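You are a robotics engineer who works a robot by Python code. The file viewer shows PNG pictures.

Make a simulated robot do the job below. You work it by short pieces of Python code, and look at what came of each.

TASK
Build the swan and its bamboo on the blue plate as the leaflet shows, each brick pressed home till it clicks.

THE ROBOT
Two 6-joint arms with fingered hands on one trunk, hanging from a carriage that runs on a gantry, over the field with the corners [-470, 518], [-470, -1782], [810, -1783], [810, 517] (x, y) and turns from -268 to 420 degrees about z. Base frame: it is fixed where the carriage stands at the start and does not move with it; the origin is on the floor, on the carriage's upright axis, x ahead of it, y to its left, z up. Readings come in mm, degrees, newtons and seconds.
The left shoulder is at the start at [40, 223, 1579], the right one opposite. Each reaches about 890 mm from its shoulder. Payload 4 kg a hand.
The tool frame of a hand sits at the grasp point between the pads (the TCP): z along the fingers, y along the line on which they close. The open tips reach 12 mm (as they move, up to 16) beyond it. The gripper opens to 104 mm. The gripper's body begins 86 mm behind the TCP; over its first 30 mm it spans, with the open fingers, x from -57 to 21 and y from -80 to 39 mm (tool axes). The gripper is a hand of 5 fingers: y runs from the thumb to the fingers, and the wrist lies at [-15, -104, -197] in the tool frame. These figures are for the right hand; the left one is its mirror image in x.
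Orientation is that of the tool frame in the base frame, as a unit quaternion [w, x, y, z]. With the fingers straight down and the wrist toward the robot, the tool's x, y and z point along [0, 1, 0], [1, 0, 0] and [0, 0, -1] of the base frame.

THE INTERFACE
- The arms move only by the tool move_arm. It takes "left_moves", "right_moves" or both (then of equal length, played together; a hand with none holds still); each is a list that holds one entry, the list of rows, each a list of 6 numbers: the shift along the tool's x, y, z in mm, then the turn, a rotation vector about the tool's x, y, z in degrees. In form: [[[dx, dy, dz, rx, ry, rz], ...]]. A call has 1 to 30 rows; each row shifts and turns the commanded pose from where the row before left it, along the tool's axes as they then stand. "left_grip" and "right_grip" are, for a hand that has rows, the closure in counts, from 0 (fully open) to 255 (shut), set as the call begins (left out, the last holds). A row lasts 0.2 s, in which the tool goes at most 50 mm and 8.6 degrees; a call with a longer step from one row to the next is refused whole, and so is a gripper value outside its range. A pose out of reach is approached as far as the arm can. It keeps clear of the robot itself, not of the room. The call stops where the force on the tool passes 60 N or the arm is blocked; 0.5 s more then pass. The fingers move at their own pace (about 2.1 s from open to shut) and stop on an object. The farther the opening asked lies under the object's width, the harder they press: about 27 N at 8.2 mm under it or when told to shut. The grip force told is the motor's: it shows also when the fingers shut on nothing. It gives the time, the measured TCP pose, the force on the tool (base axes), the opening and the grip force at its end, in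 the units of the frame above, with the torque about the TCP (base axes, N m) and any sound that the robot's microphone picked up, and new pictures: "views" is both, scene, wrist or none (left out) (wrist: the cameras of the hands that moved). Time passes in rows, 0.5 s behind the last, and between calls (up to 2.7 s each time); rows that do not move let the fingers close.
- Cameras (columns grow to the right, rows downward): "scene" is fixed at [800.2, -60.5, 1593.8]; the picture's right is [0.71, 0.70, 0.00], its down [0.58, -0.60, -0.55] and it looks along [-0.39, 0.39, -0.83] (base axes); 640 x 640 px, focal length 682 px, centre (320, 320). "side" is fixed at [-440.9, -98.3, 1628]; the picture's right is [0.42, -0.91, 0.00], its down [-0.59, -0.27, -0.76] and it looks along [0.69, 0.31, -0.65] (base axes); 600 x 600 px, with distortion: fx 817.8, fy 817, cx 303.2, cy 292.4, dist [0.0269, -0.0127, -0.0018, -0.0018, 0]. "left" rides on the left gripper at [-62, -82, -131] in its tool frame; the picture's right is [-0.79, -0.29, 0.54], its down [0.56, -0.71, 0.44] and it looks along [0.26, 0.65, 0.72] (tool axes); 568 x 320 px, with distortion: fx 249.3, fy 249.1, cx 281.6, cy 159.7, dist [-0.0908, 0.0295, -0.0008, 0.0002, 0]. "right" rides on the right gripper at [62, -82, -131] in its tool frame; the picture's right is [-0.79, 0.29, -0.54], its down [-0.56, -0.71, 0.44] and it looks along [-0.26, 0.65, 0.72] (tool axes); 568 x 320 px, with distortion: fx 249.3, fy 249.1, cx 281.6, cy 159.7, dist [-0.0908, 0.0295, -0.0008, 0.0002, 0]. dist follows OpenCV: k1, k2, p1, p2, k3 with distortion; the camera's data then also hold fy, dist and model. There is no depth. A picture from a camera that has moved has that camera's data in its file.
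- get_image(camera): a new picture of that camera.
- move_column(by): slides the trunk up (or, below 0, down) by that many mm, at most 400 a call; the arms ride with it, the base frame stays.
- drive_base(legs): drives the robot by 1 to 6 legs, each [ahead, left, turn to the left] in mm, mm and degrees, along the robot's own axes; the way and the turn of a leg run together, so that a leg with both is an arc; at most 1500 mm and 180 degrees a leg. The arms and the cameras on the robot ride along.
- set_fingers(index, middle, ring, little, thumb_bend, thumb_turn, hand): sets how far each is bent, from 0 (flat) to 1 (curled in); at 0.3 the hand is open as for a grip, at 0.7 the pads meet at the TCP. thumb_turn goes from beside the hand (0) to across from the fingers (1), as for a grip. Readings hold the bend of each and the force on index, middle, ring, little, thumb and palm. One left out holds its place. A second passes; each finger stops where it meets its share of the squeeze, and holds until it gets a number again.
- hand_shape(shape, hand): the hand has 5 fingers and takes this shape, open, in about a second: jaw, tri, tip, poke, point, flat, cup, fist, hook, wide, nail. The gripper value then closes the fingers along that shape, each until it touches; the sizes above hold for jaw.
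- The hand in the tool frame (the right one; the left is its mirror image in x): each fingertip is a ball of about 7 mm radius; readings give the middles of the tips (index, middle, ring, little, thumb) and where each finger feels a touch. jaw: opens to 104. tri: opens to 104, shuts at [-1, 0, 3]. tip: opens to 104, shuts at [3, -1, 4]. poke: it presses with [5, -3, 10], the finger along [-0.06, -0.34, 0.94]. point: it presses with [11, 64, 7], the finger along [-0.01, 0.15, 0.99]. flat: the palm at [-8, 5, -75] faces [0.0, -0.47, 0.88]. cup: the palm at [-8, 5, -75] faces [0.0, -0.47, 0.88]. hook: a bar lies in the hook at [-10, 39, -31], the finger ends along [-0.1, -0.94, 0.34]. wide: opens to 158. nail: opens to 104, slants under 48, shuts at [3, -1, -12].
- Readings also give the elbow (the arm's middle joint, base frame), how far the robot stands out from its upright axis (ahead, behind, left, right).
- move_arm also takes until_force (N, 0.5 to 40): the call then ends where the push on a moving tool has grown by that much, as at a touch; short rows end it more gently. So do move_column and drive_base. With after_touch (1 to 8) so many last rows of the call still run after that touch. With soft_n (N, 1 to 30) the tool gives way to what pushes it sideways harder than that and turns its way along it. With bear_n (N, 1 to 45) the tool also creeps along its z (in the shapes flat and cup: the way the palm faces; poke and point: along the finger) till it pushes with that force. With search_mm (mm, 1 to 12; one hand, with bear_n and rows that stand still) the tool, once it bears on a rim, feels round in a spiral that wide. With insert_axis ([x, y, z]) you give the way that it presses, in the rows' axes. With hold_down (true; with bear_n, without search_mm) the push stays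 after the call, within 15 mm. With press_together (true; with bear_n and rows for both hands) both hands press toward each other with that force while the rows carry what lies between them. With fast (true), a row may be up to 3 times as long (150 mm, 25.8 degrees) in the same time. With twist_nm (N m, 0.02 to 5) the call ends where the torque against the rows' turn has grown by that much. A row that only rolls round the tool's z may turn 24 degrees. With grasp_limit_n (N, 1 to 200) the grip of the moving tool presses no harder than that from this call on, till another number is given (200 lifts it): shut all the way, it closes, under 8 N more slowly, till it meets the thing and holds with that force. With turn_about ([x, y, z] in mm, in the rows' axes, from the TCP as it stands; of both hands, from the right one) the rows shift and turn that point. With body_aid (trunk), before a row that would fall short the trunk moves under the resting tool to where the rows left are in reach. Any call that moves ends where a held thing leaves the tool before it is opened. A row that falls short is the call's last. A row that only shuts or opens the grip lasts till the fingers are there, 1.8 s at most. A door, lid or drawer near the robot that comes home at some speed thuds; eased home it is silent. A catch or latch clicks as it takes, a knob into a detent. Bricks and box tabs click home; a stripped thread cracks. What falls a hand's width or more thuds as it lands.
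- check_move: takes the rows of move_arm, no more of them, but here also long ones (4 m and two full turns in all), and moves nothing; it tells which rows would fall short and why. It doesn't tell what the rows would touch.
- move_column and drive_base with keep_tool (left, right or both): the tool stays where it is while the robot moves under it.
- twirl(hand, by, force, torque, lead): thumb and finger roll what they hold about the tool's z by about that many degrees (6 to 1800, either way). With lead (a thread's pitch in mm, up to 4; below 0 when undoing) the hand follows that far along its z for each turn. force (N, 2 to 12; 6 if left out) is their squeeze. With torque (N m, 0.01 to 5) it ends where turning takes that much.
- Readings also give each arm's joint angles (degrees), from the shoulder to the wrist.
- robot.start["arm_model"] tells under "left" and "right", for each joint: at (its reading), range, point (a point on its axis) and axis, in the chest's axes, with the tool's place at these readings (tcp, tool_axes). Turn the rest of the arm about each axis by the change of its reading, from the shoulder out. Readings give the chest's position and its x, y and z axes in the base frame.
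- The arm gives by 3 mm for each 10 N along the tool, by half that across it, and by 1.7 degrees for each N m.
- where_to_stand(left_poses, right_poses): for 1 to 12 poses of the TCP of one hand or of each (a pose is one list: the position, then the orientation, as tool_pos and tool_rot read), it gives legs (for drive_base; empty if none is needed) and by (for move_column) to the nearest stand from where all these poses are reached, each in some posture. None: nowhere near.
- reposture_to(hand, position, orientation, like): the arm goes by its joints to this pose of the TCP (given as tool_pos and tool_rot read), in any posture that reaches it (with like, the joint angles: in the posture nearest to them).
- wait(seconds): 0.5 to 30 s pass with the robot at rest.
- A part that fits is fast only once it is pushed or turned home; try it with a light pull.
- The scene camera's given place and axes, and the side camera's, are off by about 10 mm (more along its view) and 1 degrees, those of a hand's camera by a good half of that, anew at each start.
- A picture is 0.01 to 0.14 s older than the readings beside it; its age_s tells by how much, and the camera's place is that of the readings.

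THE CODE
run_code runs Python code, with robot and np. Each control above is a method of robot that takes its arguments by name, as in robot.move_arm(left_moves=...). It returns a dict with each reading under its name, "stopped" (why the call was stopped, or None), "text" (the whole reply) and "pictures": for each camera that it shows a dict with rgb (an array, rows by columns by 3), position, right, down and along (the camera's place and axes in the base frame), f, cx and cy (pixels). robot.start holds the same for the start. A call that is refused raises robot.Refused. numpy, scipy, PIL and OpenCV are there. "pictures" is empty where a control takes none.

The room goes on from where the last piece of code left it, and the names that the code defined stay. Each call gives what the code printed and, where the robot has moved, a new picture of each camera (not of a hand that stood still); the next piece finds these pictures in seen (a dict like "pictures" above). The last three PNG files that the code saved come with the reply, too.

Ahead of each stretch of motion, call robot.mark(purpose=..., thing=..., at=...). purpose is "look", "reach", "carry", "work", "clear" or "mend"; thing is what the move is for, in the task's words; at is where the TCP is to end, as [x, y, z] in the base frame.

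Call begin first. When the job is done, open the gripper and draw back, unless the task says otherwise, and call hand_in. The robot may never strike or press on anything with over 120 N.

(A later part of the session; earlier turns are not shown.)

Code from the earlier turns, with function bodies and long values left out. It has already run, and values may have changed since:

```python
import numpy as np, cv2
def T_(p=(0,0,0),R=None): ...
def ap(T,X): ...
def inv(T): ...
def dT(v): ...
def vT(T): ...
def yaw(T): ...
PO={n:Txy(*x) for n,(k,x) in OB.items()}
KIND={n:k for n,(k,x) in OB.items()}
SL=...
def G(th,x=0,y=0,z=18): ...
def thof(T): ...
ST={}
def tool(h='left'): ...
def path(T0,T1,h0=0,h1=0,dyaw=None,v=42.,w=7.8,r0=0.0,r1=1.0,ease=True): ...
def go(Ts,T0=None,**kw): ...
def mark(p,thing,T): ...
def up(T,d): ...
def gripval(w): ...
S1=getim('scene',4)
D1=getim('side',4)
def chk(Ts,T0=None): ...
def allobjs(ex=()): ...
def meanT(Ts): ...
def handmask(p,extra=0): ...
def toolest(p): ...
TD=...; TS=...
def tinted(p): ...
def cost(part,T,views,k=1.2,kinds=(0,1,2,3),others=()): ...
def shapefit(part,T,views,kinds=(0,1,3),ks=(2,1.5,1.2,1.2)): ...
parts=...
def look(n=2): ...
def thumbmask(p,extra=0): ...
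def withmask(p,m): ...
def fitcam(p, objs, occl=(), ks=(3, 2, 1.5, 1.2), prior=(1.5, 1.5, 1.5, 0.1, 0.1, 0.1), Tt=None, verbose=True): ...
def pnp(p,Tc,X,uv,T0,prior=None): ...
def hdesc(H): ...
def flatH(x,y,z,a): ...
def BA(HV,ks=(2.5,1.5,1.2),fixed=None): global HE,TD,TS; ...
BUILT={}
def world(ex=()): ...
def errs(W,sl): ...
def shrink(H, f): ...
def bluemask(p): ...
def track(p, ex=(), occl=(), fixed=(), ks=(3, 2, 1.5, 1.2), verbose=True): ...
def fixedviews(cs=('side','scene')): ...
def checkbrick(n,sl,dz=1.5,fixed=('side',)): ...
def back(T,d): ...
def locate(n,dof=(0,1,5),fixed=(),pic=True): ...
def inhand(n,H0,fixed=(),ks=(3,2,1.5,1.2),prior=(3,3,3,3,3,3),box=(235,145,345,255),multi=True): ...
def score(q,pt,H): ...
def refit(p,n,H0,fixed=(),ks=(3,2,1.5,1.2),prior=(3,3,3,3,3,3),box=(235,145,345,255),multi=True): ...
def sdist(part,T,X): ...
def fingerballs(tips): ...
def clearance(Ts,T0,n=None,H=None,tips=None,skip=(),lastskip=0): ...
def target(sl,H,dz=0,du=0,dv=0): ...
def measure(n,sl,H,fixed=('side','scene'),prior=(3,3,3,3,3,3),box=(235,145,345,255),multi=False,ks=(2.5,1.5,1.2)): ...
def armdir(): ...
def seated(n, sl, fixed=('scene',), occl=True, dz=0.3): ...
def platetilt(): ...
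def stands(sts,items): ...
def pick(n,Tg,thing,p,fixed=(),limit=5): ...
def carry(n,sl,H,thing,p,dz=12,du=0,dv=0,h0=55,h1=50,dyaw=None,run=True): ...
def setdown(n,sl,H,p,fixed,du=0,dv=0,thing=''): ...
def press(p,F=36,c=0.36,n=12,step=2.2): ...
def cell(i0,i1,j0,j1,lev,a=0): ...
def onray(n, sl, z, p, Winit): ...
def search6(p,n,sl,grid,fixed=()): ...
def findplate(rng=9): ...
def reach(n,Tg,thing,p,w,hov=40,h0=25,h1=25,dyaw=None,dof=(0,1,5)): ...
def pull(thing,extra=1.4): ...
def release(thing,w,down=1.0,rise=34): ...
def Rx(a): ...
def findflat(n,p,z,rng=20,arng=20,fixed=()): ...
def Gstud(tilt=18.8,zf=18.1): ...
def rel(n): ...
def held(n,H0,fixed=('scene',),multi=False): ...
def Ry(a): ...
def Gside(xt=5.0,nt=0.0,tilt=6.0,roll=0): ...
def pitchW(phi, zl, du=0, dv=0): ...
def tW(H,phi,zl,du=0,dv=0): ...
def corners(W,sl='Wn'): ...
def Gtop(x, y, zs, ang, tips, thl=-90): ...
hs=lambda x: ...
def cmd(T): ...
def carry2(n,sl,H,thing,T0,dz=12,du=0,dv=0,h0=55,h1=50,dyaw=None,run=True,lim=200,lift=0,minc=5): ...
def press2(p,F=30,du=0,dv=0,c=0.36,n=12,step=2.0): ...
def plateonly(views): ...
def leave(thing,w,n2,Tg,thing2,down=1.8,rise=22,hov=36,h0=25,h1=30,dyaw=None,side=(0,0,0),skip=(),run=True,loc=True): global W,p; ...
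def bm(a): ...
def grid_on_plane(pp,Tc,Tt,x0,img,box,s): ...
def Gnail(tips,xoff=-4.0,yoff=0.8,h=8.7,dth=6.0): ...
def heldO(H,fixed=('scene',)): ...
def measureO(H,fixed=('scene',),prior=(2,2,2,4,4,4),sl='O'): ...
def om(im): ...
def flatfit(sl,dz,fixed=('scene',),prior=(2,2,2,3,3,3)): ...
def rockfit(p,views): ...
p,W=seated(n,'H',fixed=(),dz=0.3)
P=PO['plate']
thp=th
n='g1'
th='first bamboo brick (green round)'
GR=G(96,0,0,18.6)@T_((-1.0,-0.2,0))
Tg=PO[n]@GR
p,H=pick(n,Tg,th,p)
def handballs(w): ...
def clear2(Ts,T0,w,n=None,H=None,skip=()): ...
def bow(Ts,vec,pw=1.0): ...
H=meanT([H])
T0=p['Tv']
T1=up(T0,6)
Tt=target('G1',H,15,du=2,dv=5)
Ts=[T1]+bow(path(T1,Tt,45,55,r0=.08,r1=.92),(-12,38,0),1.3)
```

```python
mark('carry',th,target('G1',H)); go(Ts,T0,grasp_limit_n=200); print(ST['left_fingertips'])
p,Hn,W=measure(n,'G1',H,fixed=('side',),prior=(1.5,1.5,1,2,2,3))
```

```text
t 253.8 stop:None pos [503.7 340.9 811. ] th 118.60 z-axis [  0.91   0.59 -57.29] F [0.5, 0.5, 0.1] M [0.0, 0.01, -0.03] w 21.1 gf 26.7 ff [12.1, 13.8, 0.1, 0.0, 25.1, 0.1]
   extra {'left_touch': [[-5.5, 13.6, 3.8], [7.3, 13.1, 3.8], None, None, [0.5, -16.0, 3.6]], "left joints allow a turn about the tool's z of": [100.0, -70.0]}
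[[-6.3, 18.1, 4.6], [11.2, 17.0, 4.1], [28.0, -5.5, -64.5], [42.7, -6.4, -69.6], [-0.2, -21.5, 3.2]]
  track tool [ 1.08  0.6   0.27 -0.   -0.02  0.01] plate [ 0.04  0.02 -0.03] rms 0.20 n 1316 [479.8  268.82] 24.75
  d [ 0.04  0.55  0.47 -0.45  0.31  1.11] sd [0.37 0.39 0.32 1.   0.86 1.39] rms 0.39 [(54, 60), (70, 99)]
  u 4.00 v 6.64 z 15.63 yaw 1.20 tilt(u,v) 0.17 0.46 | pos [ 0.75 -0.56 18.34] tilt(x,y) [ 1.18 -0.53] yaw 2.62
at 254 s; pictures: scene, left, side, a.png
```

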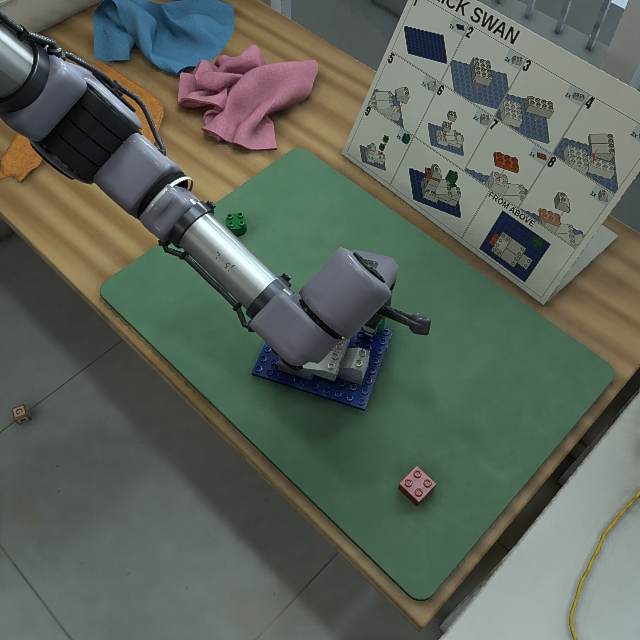

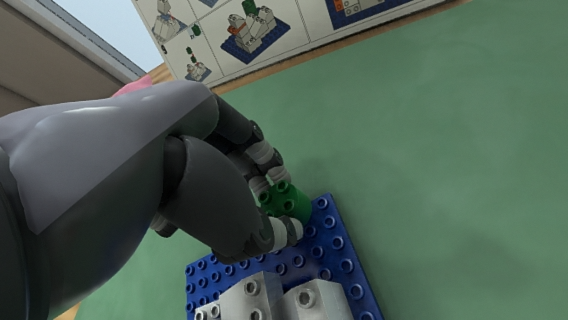

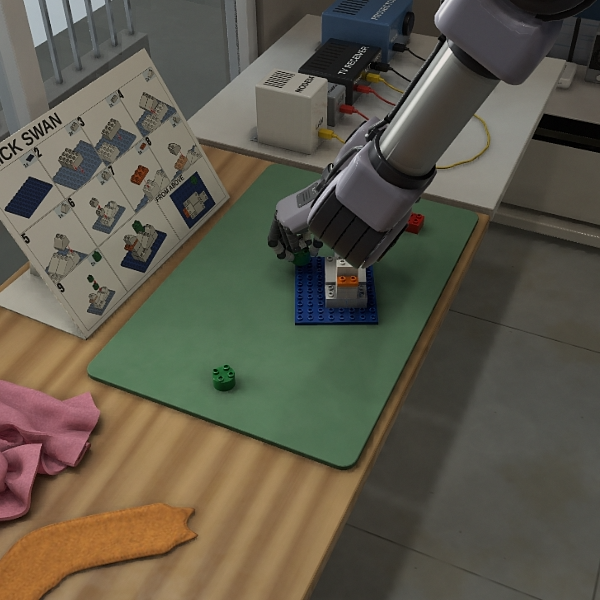

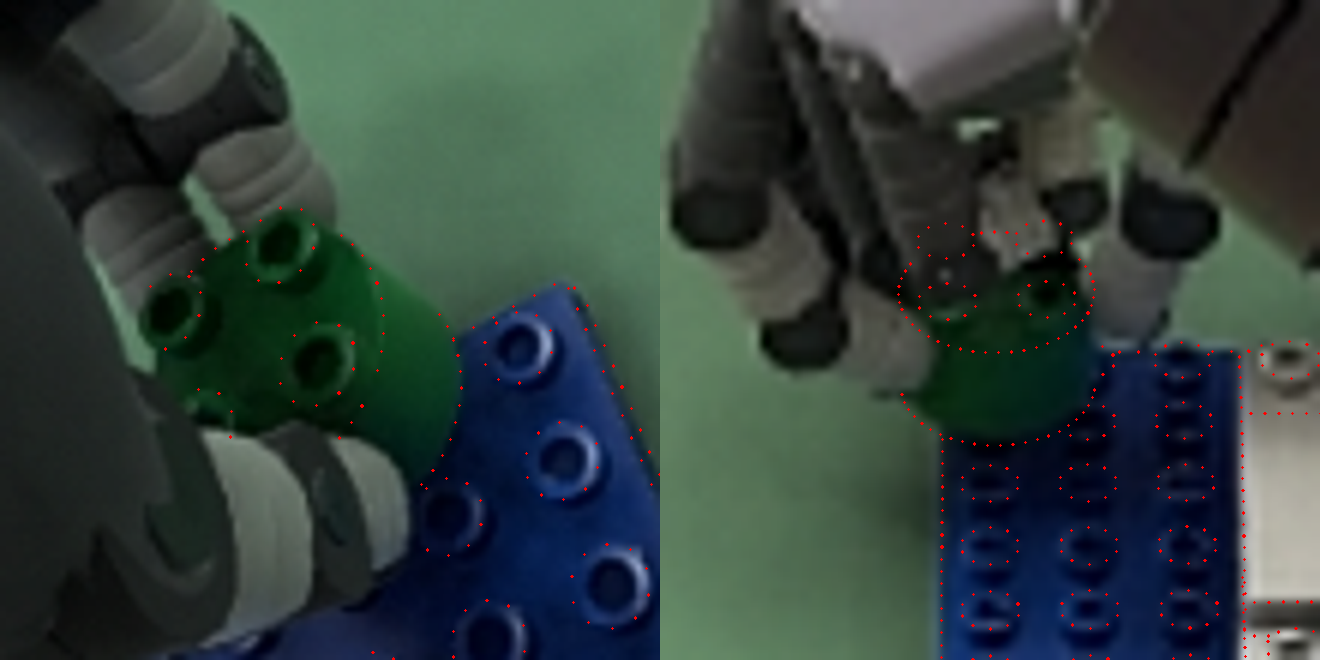

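```python
H=shrink(meanT([H,Hn,Hn]),0.6)
def setdown2(sl,H,p,fixed=(),prior=(1,1,0.7,2,2,3)):
    go(path(p['Tv'],target(sl,H,7.5),v=3.8,ease=False),p['Tv'])
    p,Hn,W=measure(n,sl,H,fixed=fixed,prior=prior); H=shrink(meanT([H,Hn]),0.8); print(errs(p['Tv']@H,sl))
    E=inv(PO['plate']@SL[sl])@p['Tv']@H
    if np.hypot(*E[:2,3])>3.2: print('TOO FAR'); return p,H,W
    mark('work',th,target(sl,H)); z0=E[2,3]
    go([target(sl,H,z) for z in [z0-0.8]+list(np.arange(min(5.4,z0-1.7),-2.5,-0.9))],p['Tv'],until_force=5)
    p,Hn,W=measure(n,sl,H,fixed=fixed,prior=prior); print(errs(p['Tv']@H,sl)); return p,H,W
p,H,W=setdown2('G1',H,p)
```

```text
t 254.9 stop:None pos [502.3 333.7 802.9] th 118.13 z-axis [  0.11   0.5  -57.3 ] F [0.2, -0.1, 0.8] M [-0.01, 0.0, 0.01] w 21.1 gf 27.2 ff [12.1, 13.8, 0.0, 0.0, 25.1, 0.1]
   extra {'left_touch': [[-6.1, 13.8, 4.2], [7.8, 12.3, 4.4], None, None, [0.1, -16.3, 2.7]], "left joints allow a turn about the tool's z of": [100.0, -70.0]}
  track tool [ 0.42  0.48  0.09 -0.06  0.08  0.02] plate [0.01 0.02 0.  ] rms 0.24 n 1257 [479.81 268.84] 24.75
  d [-0.    0.09 -0.03 -0.42  0.01  0.48] sd [0.38 0.35 0.37 0.91 0.82 1.32] rms 0.24 [(51, 62)]
  u -1.06 v 0.90 z 7.63 yaw 0.76 tilt(u,v) 0.40 0.27 | pos [ 0.71 -0.59 18.53] tilt(x,y) [ 0.82 -0.64] yaw 2.50
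u -1.04 v 0.89 z 7.65 yaw 0.52 tilt(u,v) 0.17 -0.02
t 257.2 stop:stopped in row 9 (left hand): the force on the tool changed by as much as was asked; the commanded pose now lies on the row's line, as far along as the tool got pos [503.3 332.6 797.7] th 117.55 z-axis [  0.11   0.5  -57.3 ] F [-0.1, -0.3, 0.8] M [-0.01, 0.0, -0.01] w 21.0 gf 27.0 ff [12.3, 14.6, 0.0, 0.1, 25.3, 0.1]
   extra {'left_touch': [[-6.3, 13.7, 4.8], [8.6, 12.6, 4.4], None, None, [0.2, -15.8, 2.7]], "left joints allow a turn about the tool's z of": [100.0, -70.0], 'stopped in row 9 (left hand)': "the force on the tool changed by as much as was asked; the commanded pose now lies on the row's line, as far along as the tool got"}
  track tool [ 0.7   0.94  0.06 -0.01  0.01  0.01] plate [ 0.61 -0.09 -0.22] rms 0.23 n 1218 [480.41 268.75] 24.52
  d [-0.01 -0.02 -0.1  -0.64  0.3  -0.04] sd [0.4  0.37 0.39 0.98 0.88 1.27] rms 0.25 [(52, 62)]
  u -0.47 v 0.42 z 1.99 yaw 0.22 tilt(u,v) 0.85 0.50 | pos [ 0.72 -0.62 18.62] tilt(x,y) [ 1.13 -0.79] yaw 2.79
u -0.45 v 0.44 z 2.09 yaw 0.27 tilt(u,v) 0.31 0.05
at 257 s; pictures: scene, left, side, a.png
```

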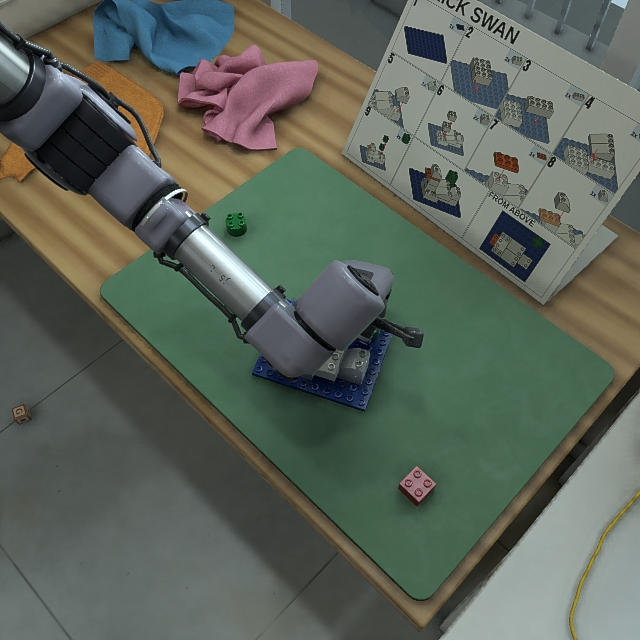

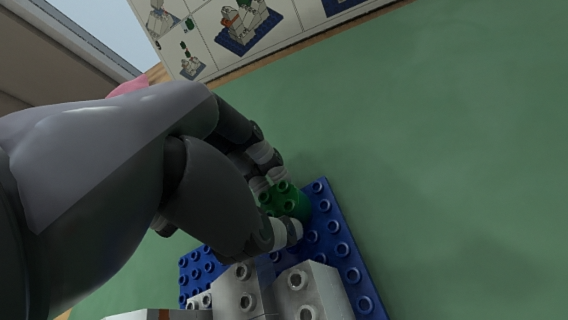

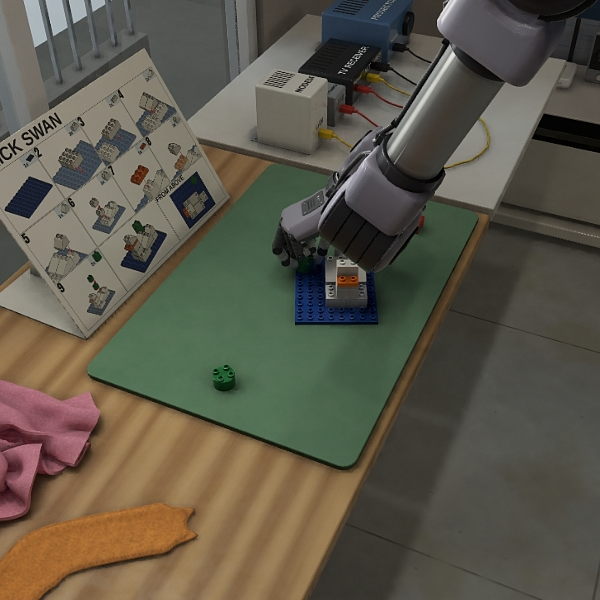

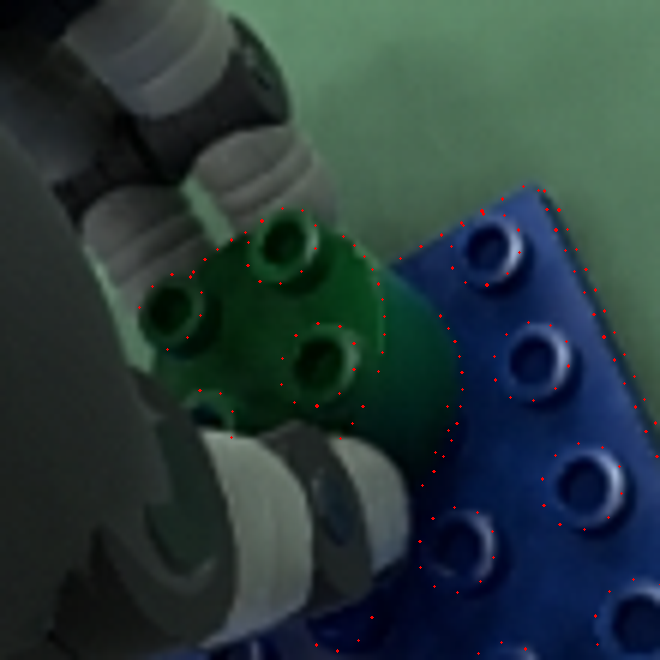

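```python
r=press2(p,28,n=13,c=0.33)
p,W=seated(n,'G1',fixed=(),dz=0.3)
```

```text
t 259.8 stop:stopped in row 10 (left hand): the force on the tool changed by as much as was asked; the commanded pose now lies on the row's line, as far along as the tool got pos [503.6 331.8 794.3] th 117.66 z-axis [  0.39   1.28 -57.28] F [-0.1, -0.3, 5.5] M [0.0, 0.0, -0.02] w 21.2 gf 26.5 ff [12.5, 14.4, 0.0, 0.1, 25.4, 0.1]
   extra {'left_touch': [[-5.4, 14.0, 2.5], [7.3, 12.9, 4.0], None, None, [0.0, -17.0, 3.0]], "left joints allow a turn about the tool's z of": [100.0, -80.0], 'heard': 'click', 'stopped in row 10 (left hand)': "the force on the tool changed by as much as was asked; the commanded pose now lies on the row's line, as far along as the tool got"}
[[-6.4, 17.0, 2.7], [9.3, 16.6, 2.5], [28.0, -5.5, -64.5], [42.7, -6.4, -69.6], [-0.2, -21.5, 3.2]]
HEARD click
  track tool [-1.09  1.39 -0.9  -0.02 -0.03 -0.03] plate [-0.37 -0.76  0.12] rms 0.26 n 1090 [480.05 267.98] 24.64
  d [-1.16 -0.98 -0.79 -0.42  1.02  0.43] sd [1.09 0.94 1.48 1.32 1.27 1.28] rms 0.28 [(49, 56)]
  u -1.46 v -0.40 z -0.49 yaw 0.43 tilt(u,v) 1.10 -0.04 | pos [ 0.69 -2.12 16.46] tilt(x,y) [ 2.03 -0.77] yaw 2.28
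at 260 s; pictures: scene, left, side, a.png
```

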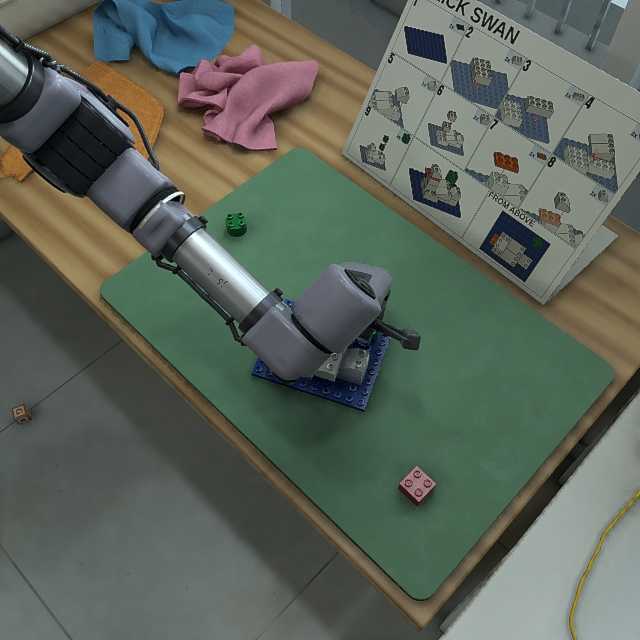

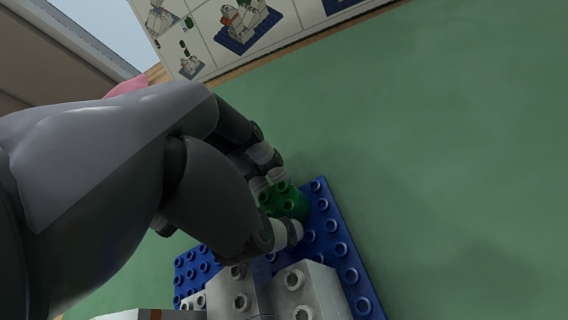

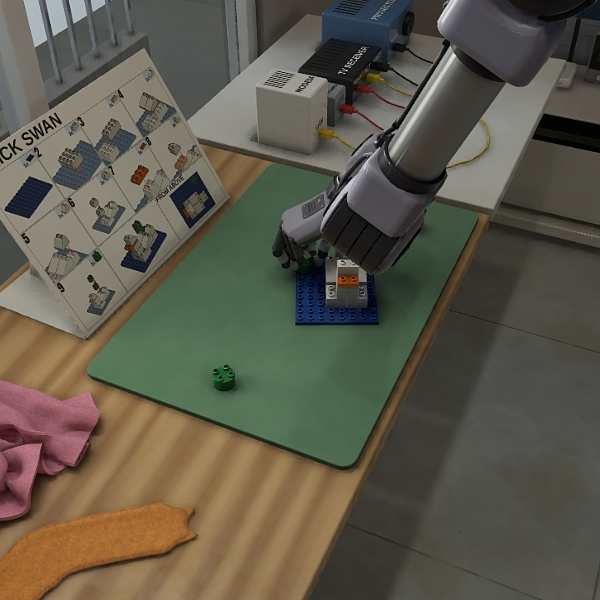

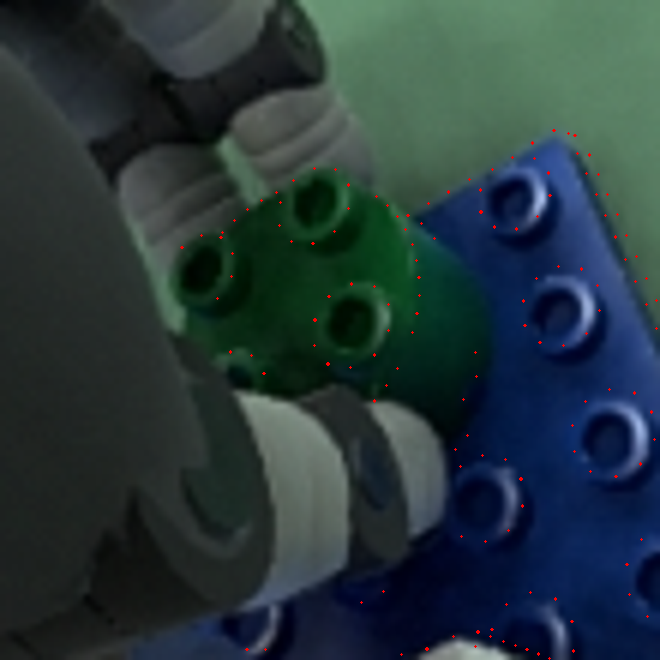

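```python
BUILT['G1']='g1'; Tv0=p['Tv']; off=Tv0@inv(tool())
f=pull(th); print('pull',f)
thp=th; n='g2'; pt=parts[KIND[n]]; th='second bamboo brick (green round)'
GR=G(88,0,0,17.5)@T_((-1.0,-0.2,0)); Tg=PO[n]@GR; print(thof(Tg))
T0=tool(); ev=PO['plate'][:3,1]
Tr=[up(T0,-1.8),T_(ev*1+[0,0,-1.8])@T0,T_(ev*2.5+[0,0,2])@T0,T_(ev*3+[0,0,13])@T0,T_(ev*4+[0,0,27])@T0]
Ts=bow(path(Tr[-1],back(Tg,36),25,30),(0,26,0),0.7); clear2(Tr[2:],Tr[1],40,skip=('g1','plate')); clear2(Ts,Tr[-1],46)
if f<-0.25 and chk(Tr+Ts+[Tg],T0):
    mark('clear',thp,Tr[-1]); go(Tr,T0,left_grip=gripval(40))
    mark('reach',th,Tg); go(Ts,Tr[-1],left_grip=gripval(46)); print(ST['left_fingertips'],ST['left_joint angles'])
    plateonly(fixedviews(('scene',)))
    p,W=locate(n,dof=(0,1,5),fixed=[(S1,TS),(D1,TD)]); print(W[:3,3],yaw(W),PO[n][:3,3],yaw(PO[n]))
```

```text
t 260.8 stop:None pos [503.2 332.7 794.4] th 117.55 z-axis [  0.22   0.53 -57.3 ] F [-1.1, -1.0, -1.2] M [0.08, 0.01, -0.04] w 21.1 gf 27.2 ff [12.2, 13.8, 0.0, 0.1, 24.6, 0.0]
   extra {'left_mean force': [-0.06, -0.26, -0.55], 'left_touch': [[-5.6, 12.7, 2.8], [7.6, 11.9, 3.0], None, None, [0.2, -17.4, 2.8]], 'right_mean force': [-0.01, 0.0, 0.11], "left joints allow a turn about the tool's z of": [100.0, -80.0]}
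pull -0.55
141.88734872520567
  clear2 {'b24': (9.4, 1, 1000.0), 's23a': (6.8, 2, 1000.0), 's22b': (3.4, 2, 1000.0)}
  clear2 {'g1': (14.4, 0, 1000.0), 's23a': (12.7, 0, 1000.0)}
  rows 14 every row is in reach
  ik: end [-47.  36.  94.  15. -80. 157.] err 0.0 step 9 margin 8 q6min 80
t 262.3 stop:None pos [501.5 335.5 823.8] th 117.43 z-axis [  0.48   0.47 -57.3 ] F [0.9, 0.3, -0.5] M [-0.01, 0.01, -0.01] w 42.4 gf 0.0 ff [0.0, 0.0, 0.0, 0.0, 0.0, 0.0]
   extra {"left joints allow a turn about the tool's z of": [110.0, -70.0]}
t 264.4 stop:None pos [231.2 334.6 825.9] th 141.70 z-axis [  0.36  -0.21 -57.3 ] F [-0.1, -0.1, 0.2] M [0.0, -0.03, 0.05] w 46.1 gf 0.0 ff [0.1, 0.1, 0.1, 0.1, 0.0, 0.1]
   extra {"left joints allow a turn about the tool's z of": [50.0, -10.0]}
[[-8.0, 30.3, 4.9], [9.9, 29.2, 3.9], [26.1, -6.7, -56.0], [42.3, -9.4, -62.4], [0.2, -31.9, 1.9]] [-55.2, 44.8, 0.0, 104.0, 20.8, -80.4, 164.0]
  d [-0.25  0.19  0.14] sd [0.08 0.08 0.08] rms 0.28 [(644, 653)]
  plate [479.79 268.18 770.45] 24.777645992418435
  cam d [ 1.14  1.34  0.54  0.   -0.    0.  ] sd [0.56 0.17 0.89 0.06 0.06 0.06] rms 0.30 n 85
  d [ 0.03 -0.07 -0.22] sd [0.11 0.13 0.82] rms 0.28 [(79, 80), (95, 96), (97, 97)]
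  in tool: pos [ 3.18  0.85 55.84] tilt(x,y) [0.14 0.31] yaw -2.00
[230.17 333.79 770.45] 53.67183451857204 [230.14 333.86 770.45] 53.887348725205676
at 264 s; pictures: scene, left, side, a.png
```

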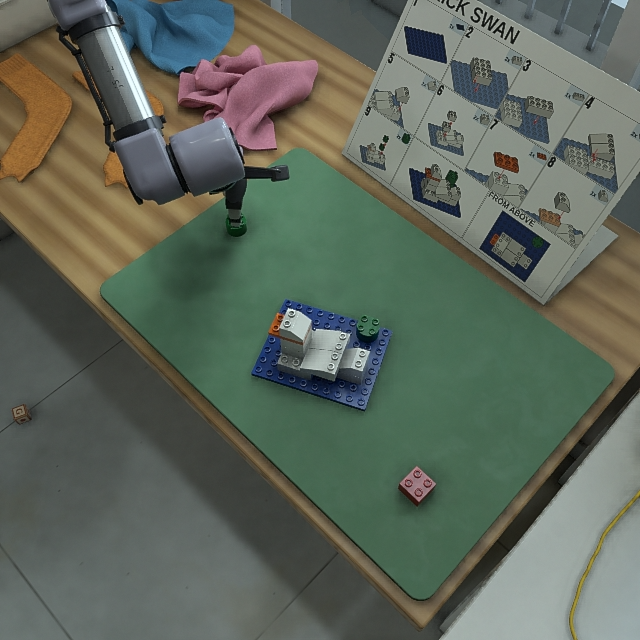

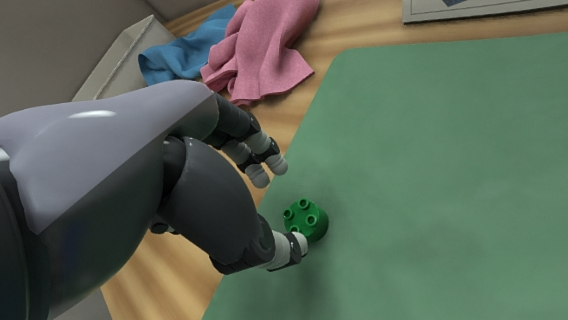

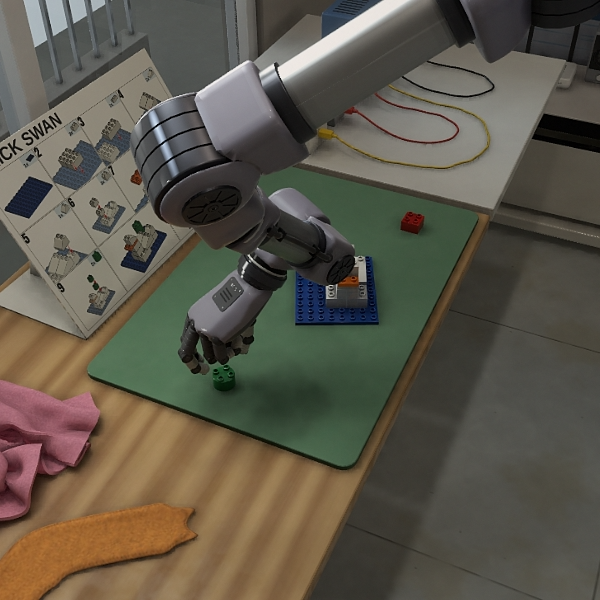

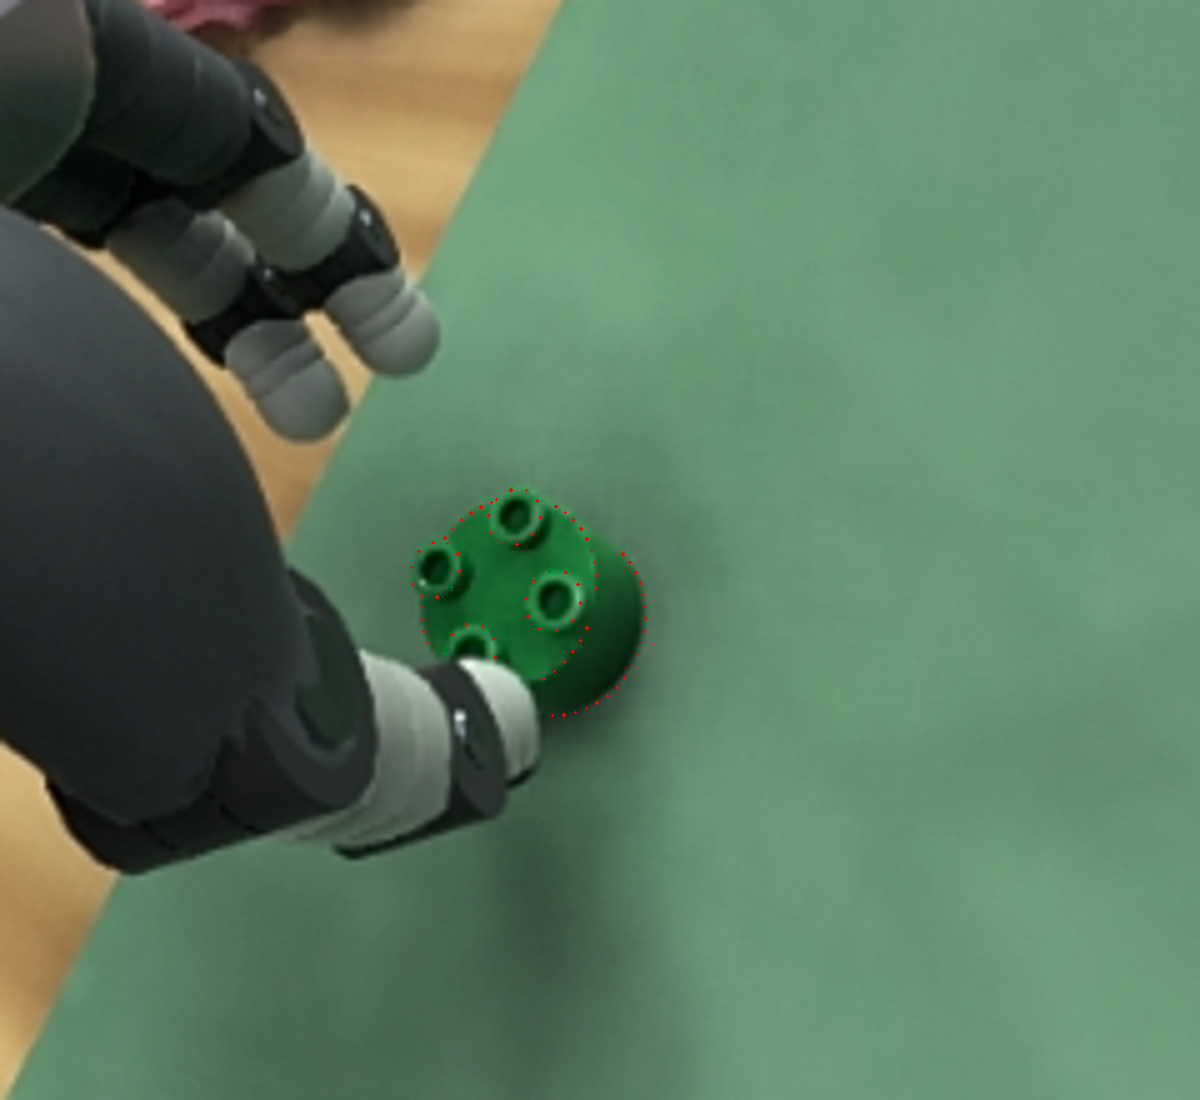

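```python
PO[n]=W; GR=G(88,0,0,17.6)@T_((-1.0,-0.2,0)); Tg=PO[n]@GR
p,H=pick(n,Tg,th,p)
print(ap(inv(H),np.array(ST['left_fingertips'])[[0,1,4]]).round(1))
H=shrink(H,0.6); T0=p['Tv']; T1=up(T0,6); Tt=target('G2',H,15,du=1,dv=2)
Ts=[T1]+bow(path(T1,Tt,40,45,r0=.08,r1=.92),(0,24,0),1.3); clear2(Ts,T0,24,n,H); ok=chk(Ts,T0)
clear2([target('G2',H,-3)],Tt,24,n,H,skip=('g1',))
```

```text
t 265.5 stop:None pos [230.9 334.9 784.9] th 141.70 z-axis [ -0.15   0.05 -57.3 ] F [-0.3, -0.8, 0.5] M [-0.05, 0.04, -0.02] w 46.1 gf 0.1 ff [0.0, 0.1, 0.1, 0.0, 0.0, 0.0]
   extra {"left joints allow a turn about the tool's z of": [90.0, -20.0]}
t 267.0 stop:None pos [230.7 334.7 785.3] th 141.70 z-axis [ -0.1    0.21 -57.3 ] F [0.9, 0.7, 0.2] M [-0.01, -0.01, -0.01] w 28.2 gf 4.4 ff [1.4, 1.6, 0.1, 0.1, 3.0, 0.0]
   extra {'left_mean force': [-0.18, -0.12, 0.16], 'left_touch': [[-5.0, 15.0, 4.4], [6.7, 13.9, 4.2], None, None, [-0.5, -15.9, 2.7]], 'right_mean force': [0.07, -0.06, -0.05], "left joints allow a turn about the tool's z of": [90.0, -20.0]}
[[-8.1, 19.6, 4.1], [10.5, 18.4, 3.9], [25.5, -6.8, -57.0], [42.2, -8.9, -64.4], [0.0, -22.1, 3.2]]
  cam d [0. 0. 0. 0. 0. 0.] sd [0.42 0.42 0.42 0.06 0.06 0.06] rms 0.00 n 6
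  before grip pos [ 0.17  0.29 15.08] tilt(x,y) [ 0.16 -0.15] yaw -2.10
  scores [0.44, 0.43, 0.34, 0.34]
  d [-0.84  0.14 -1.05 -0.06  0.18  0.19] sd [0.93 0.46 1.18 1.05 0.81 1.13] rms 0.22 [(60, 61)]
  pos [ 0.93  0.13 16.72] tilt(x,y) [ 1.38 -0.22] yaw -2.95
[[  9.7  19.   12.9]
 [ -8.9  18.7  12.7]
 [ -0.5 -22.3  13.5]]
  clear2 {'g1': (17.0, 16, 10.5), 's23a': (15.7, 0, 22.3)}
  rows 10 every row is in reach
  ik: end [-11.  28.  82.  -6. -87. 117.] err 0.0 step 7 margin 13 q6min 80
  clear2 {'plate': (17.5, 22, 11.7), 's23a': (7.6, 1, 20.1), 's22b': (12.2, 2, 32.2)}
at 267 s; pictures: scene, left, side, a.png
```

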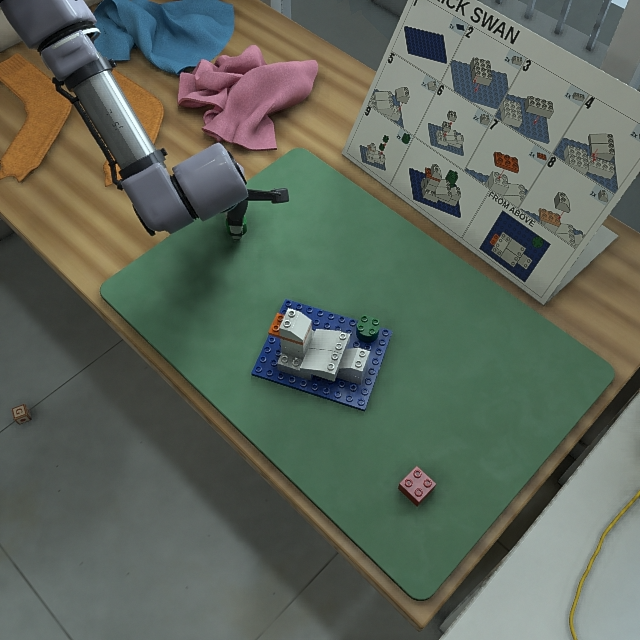

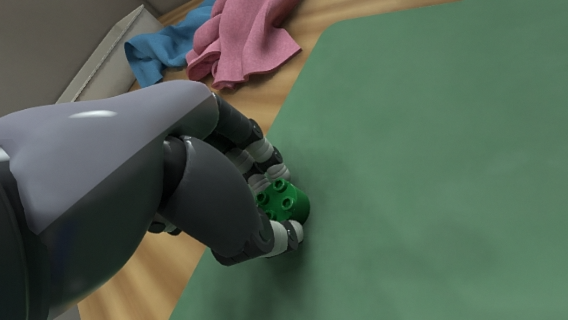

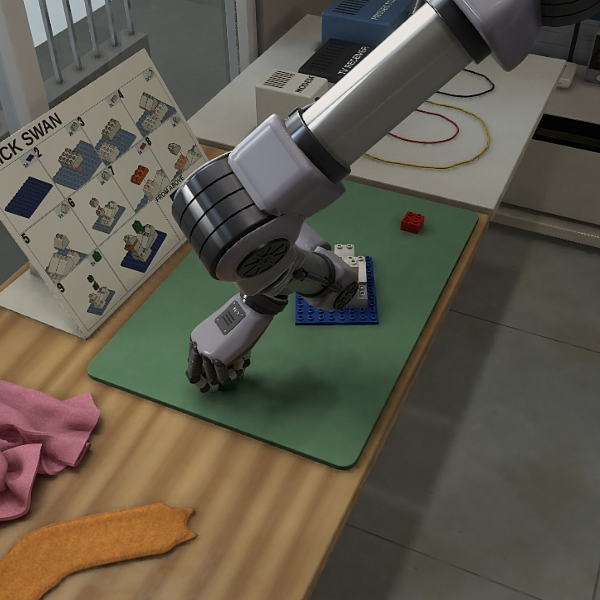

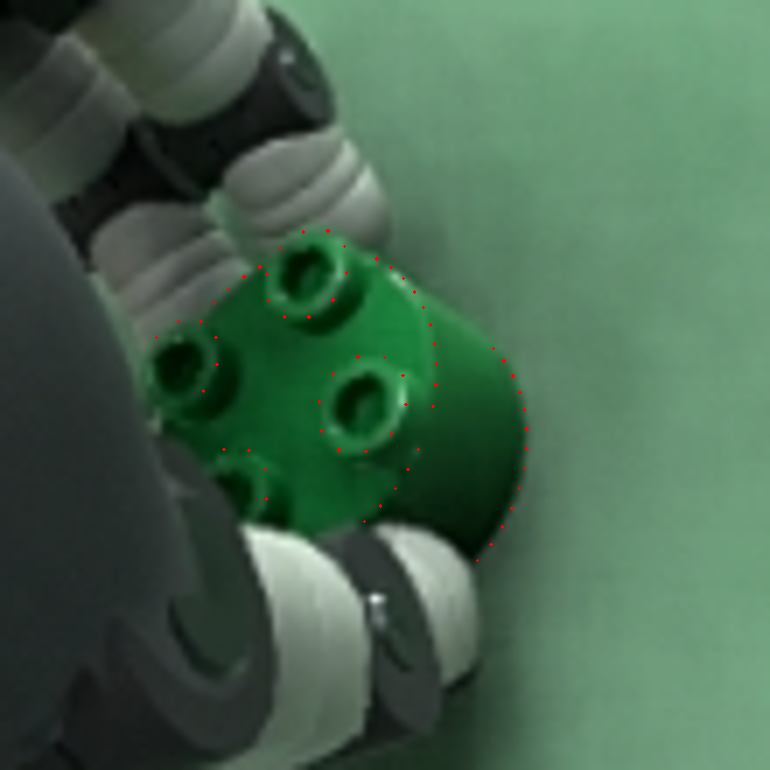

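```python
mark('carry',th,target('G2',H)); go(Ts,T0,grasp_limit_n=200); print(ST['left_fingertips'])
H=meanT([H,T_((-0.5,-0.6,-1.2))@H])
p,Hn,W=measure(n,'G2',H,fixed=('side',),prior=(1.5,1.5,1,2,2,3))
```

```text
t 269.7 stop:None pos [499.5 337.1 826.8] th 111.79 z-axis [  0.39   0.42 -57.3 ] F [-0.2, 0.2, -0.2] M [-0.02, 0.01, 0.03] w 22.2 gf 26.9 ff [13.2, 13.9, 0.1, 0.0, 25.3, 0.0]
   extra {'left_touch': [[-5.1, 15.7, 3.8], [8.0, 14.5, 3.4], None, None, [1.5, -14.9, 2.0]], "left joints allow a turn about the tool's z of": [100.0, -70.0]}
[[-6.6, 19.1, 3.6], [9.6, 17.8, 2.7], [27.2, -4.6, -65.2], [43.2, -6.4, -70.0], [1.2, -19.2, 2.2]]
  track tool [ 1.59  0.4   0.26 -0.01 -0.03  0.01] plate [0.05 0.02 0.01] rms 0.22 n 1371 [479.85 268.2 ] 24.78
  d [-0.42  0.02  0.03 -0.91 -0.32 -0.31] sd [0.33 0.37 0.29 1.04 0.8  1.18] rms 0.28 [(57, 62), (59, 99)]
  u -0.57 v 5.14 z 14.61 yaw -0.30 tilt(u,v) 0.38 0.87 | pos [ 0.93  0.02 16.09] tilt(x,y) [ 0.87 -1.09] yaw -2.64
at 270 s; pictures: scene, left, side, a.png
```

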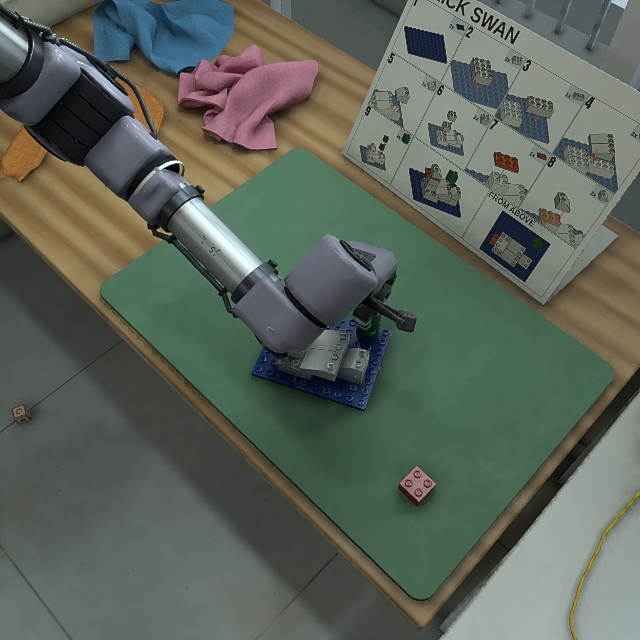

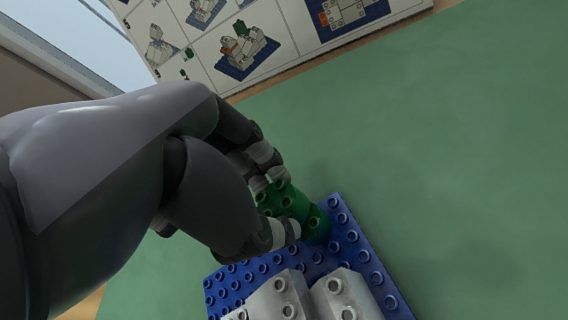

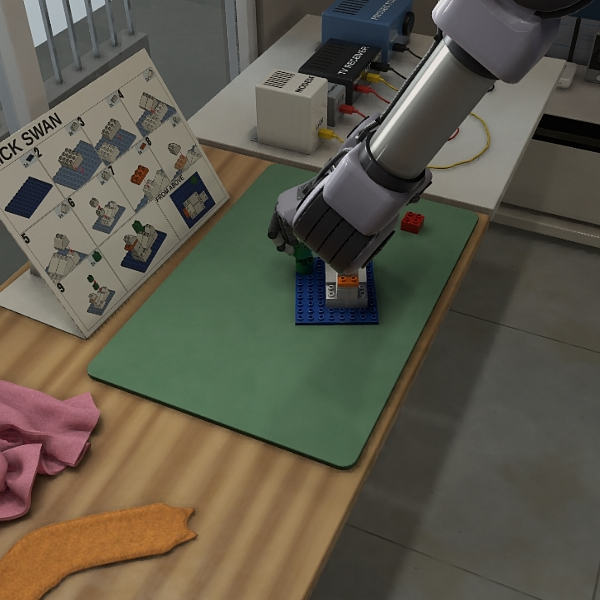

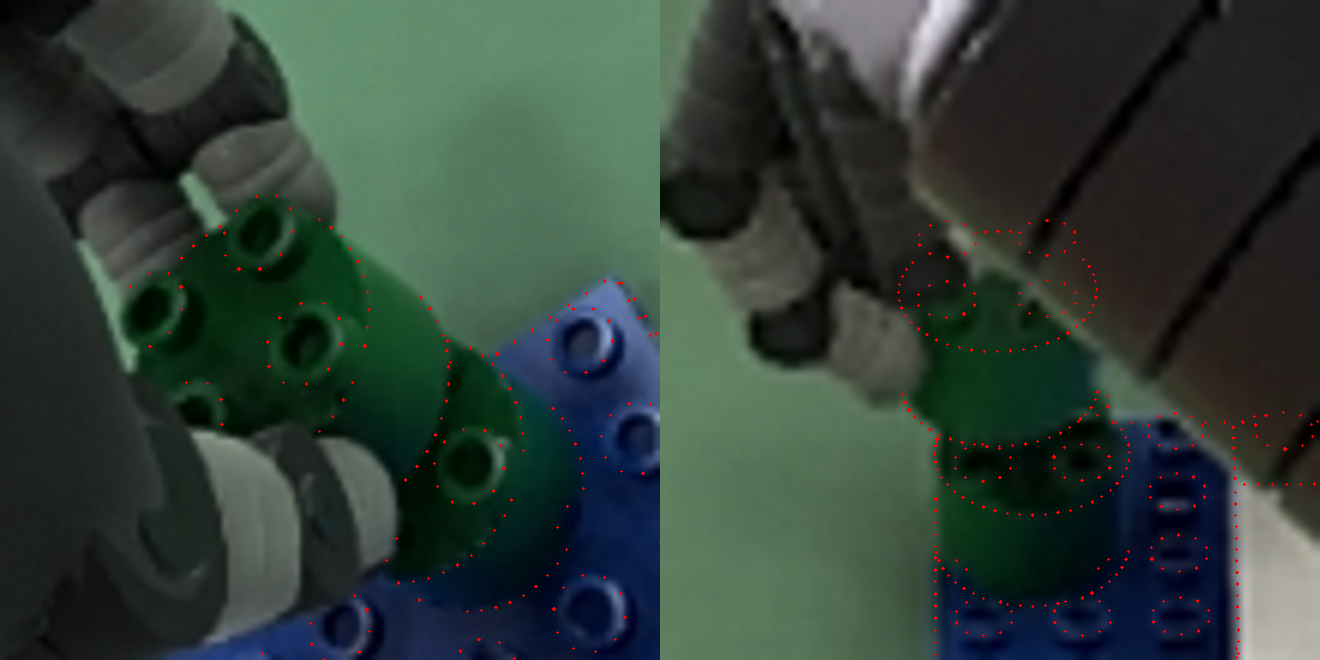

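```python
H=shrink(meanT([H,Hn,Hn]),0.6)
p,H,W=setdown2('G2',H,p)
```

```text
t 270.6 stop:None pos [504.5 331.3 821.1] th 111.90 z-axis [  0.41   0.31 -57.3 ] F [-0.8, -0.5, -0.6] M [-0.01, -0.01, -0.02] w 22.1 gf 26.7 ff [13.8, 12.9, 0.0, 0.0, 25.2, 0.0]
   extra {'left_touch': [[-5.8, 15.5, 3.6], [8.0, 13.8, 4.2], None, None, [-0.8, -16.1, 2.9]], "left joints allow a turn about the tool's z of": [100.0, -70.0]}
  track tool [ 0.74  0.64 -0.09  0.01 -0.08  0.01] plate [-0.03 -0.03 -0.03] rms 0.24 n 1342 [479.82 268.16] 24.76
  d [ 0.16  0.12 -0.11 -0.03  0.61  1.08] sd [0.38 0.35 0.41 0.87 0.93 1.4 ] rms 0.30 [(55, 61)]
  u 1.09 v -0.72 z 8.34 yaw 0.90 tilt(u,v) 0.53 0.21 | pos [ 0.52  0.09 16.22] tilt(x,y) [ 1.08 -0.27] yaw -3.83
u 1.04 v -0.72 z 8.40 yaw 0.36 tilt(u,v) 0.09 0.25
t 272.8 stop:stopped in row 9 (left hand): the force on the tool changed by as much as was asked; the commanded pose now lies on the row's line, as far along as the tool got pos [503.5 331.7 814.5] th 111.79 z-axis [  0.5    1.03 -57.29] F [-0.5, -1.0, 1.4] M [0.02, -0.02, -0.07] w 22.2 gf 26.5 ff [13.8, 13.6, 0.1, 0.0, 25.8, 0.1]
   extra {'left_touch': [[-4.7, 14.9, 3.1], [7.6, 14.3, 3.6], None, None, [0.0, -15.6, 2.8]], "left joints allow a turn about the tool's z of": [100.0, -70.0], 'stopped in row 9 (left hand)': "the force on the tool changed by as much as was asked; the commanded pose now lies on the row's line, as far along as the tool got"}
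  track tool [ 1.26 -0.5   0.96 -0.04 -0.03  0.02] plate [ 0.4  -0.5  -0.21] rms 0.24 n 1292 [480.22 267.66] 24.54
  d [ 0.03  0.06 -0.06  0.01  0.54  0.04] sd [0.38 0.35 0.38 0.87 0.91 1.2 ] rms 0.31 [(51, 60)]
  u -0.03 v 0.43 z 2.75 yaw 0.52 tilt(u,v) 0.26 -0.77 | pos [ 0.54  0.12 16.22] tilt(x,y) [ 1.13 -0.08] yaw -3.33
u -0.08 v 0.39 z 2.81 yaw 0.48 tilt(u,v) -0.22 -0.53
at 273 s; pictures: scene, left, side, a.png
```

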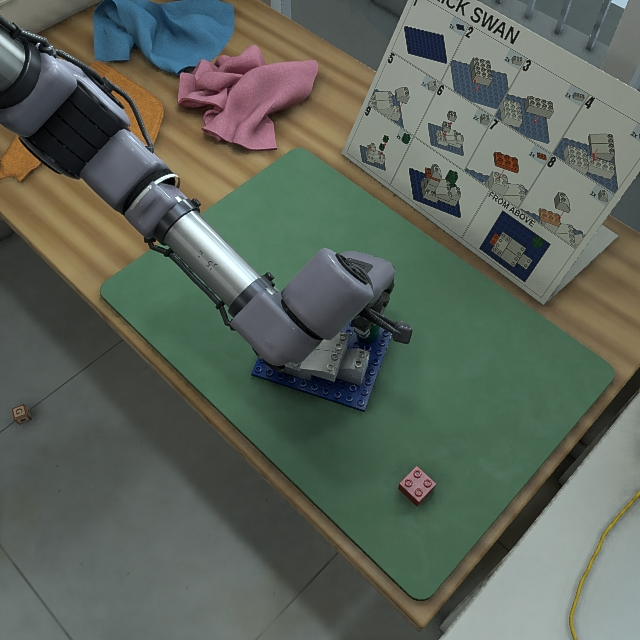

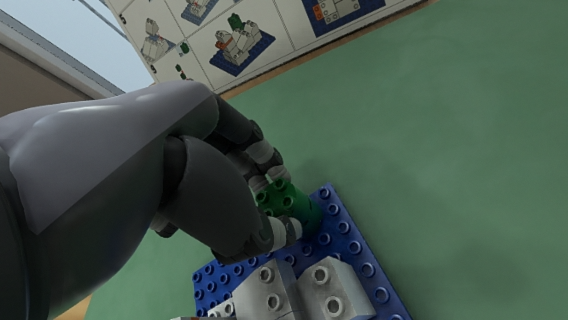

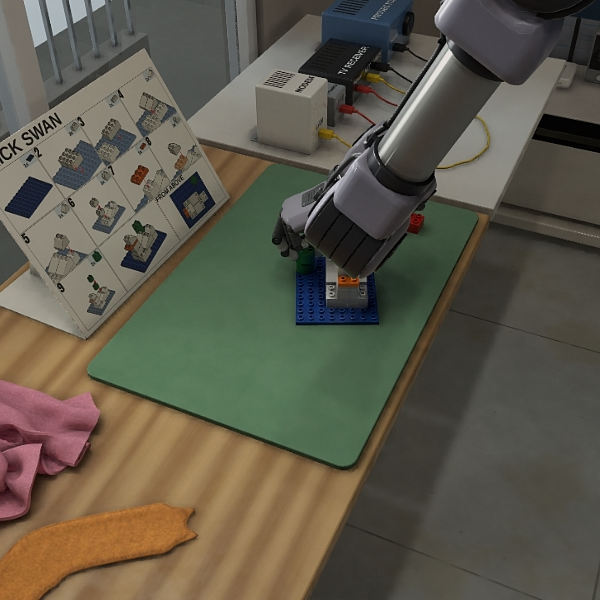

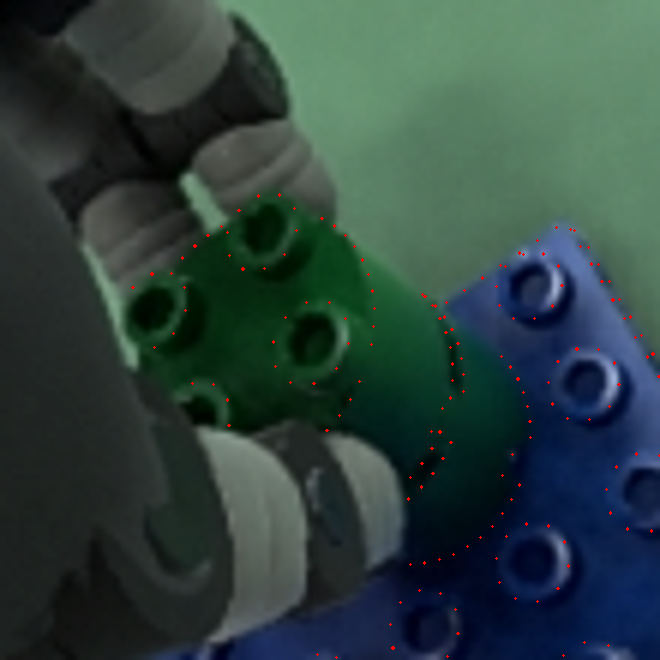

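```python
r=press2(p,28,n=13,c=0.33)
p,W=seated(n,'G2',fixed=(),dz=0.3)
```

```text
t 275.6 stop:stopped in row 12 (left hand): the force on the tool changed by as much as was asked; the commanded pose now lies on the row's line, as far along as the tool got pos [502.7 331.  811.1] th 111.91 z-axis [  0.32   1.35 -57.28] F [1.1, 0.0, 3.9] M [0.05, 0.04, -0.03] w 22.0 gf 26.9 ff [13.9, 14.1, 0.1, 0.1, 25.0, 0.1]
   extra {'left_touch': [[-5.2, 14.5, 3.2], [8.6, 13.1, 3.3], None, None, [0.8, -16.9, 2.1]], "left joints allow a turn about the tool's z of": [100.0, -80.0], 'heard': 'click', 'stopped in row 12 (left hand)': "the force on the tool changed by as much as was asked; the commanded pose now lies on the row's line, as far along as the tool got"}
[[-6.9, 17.7, 3.6], [10.0, 16.6, 3.4], [26.8, -4.4, -65.7], [43.2, -6.4, -70.0], [0.7, -21.2, 1.7]]
HEARD click
  track tool [-0.62 -0.44 -0.58  0.06 -0.65 -0.3 ] plate [-0.51 -1.12 -0.1 ] rms 0.39 n 1126 [479.71 266.54] 24.44
  d [-0.66 -1.27  0.05 -0.04 -0.6   0.02] sd [1.1  0.95 1.35 1.28 1.36 1.14] rms 0.21 [(37, 61)]
  u -1.13 v -0.88 z 0.35 yaw 0.02 tilt(u,v) -0.53 0.28 | pos [ 0.14 -1.59 13.56] tilt(x,y) [ 0.86 -1.13] yaw -2.91
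at 276 s; pictures: scene, left, side, a.png
```

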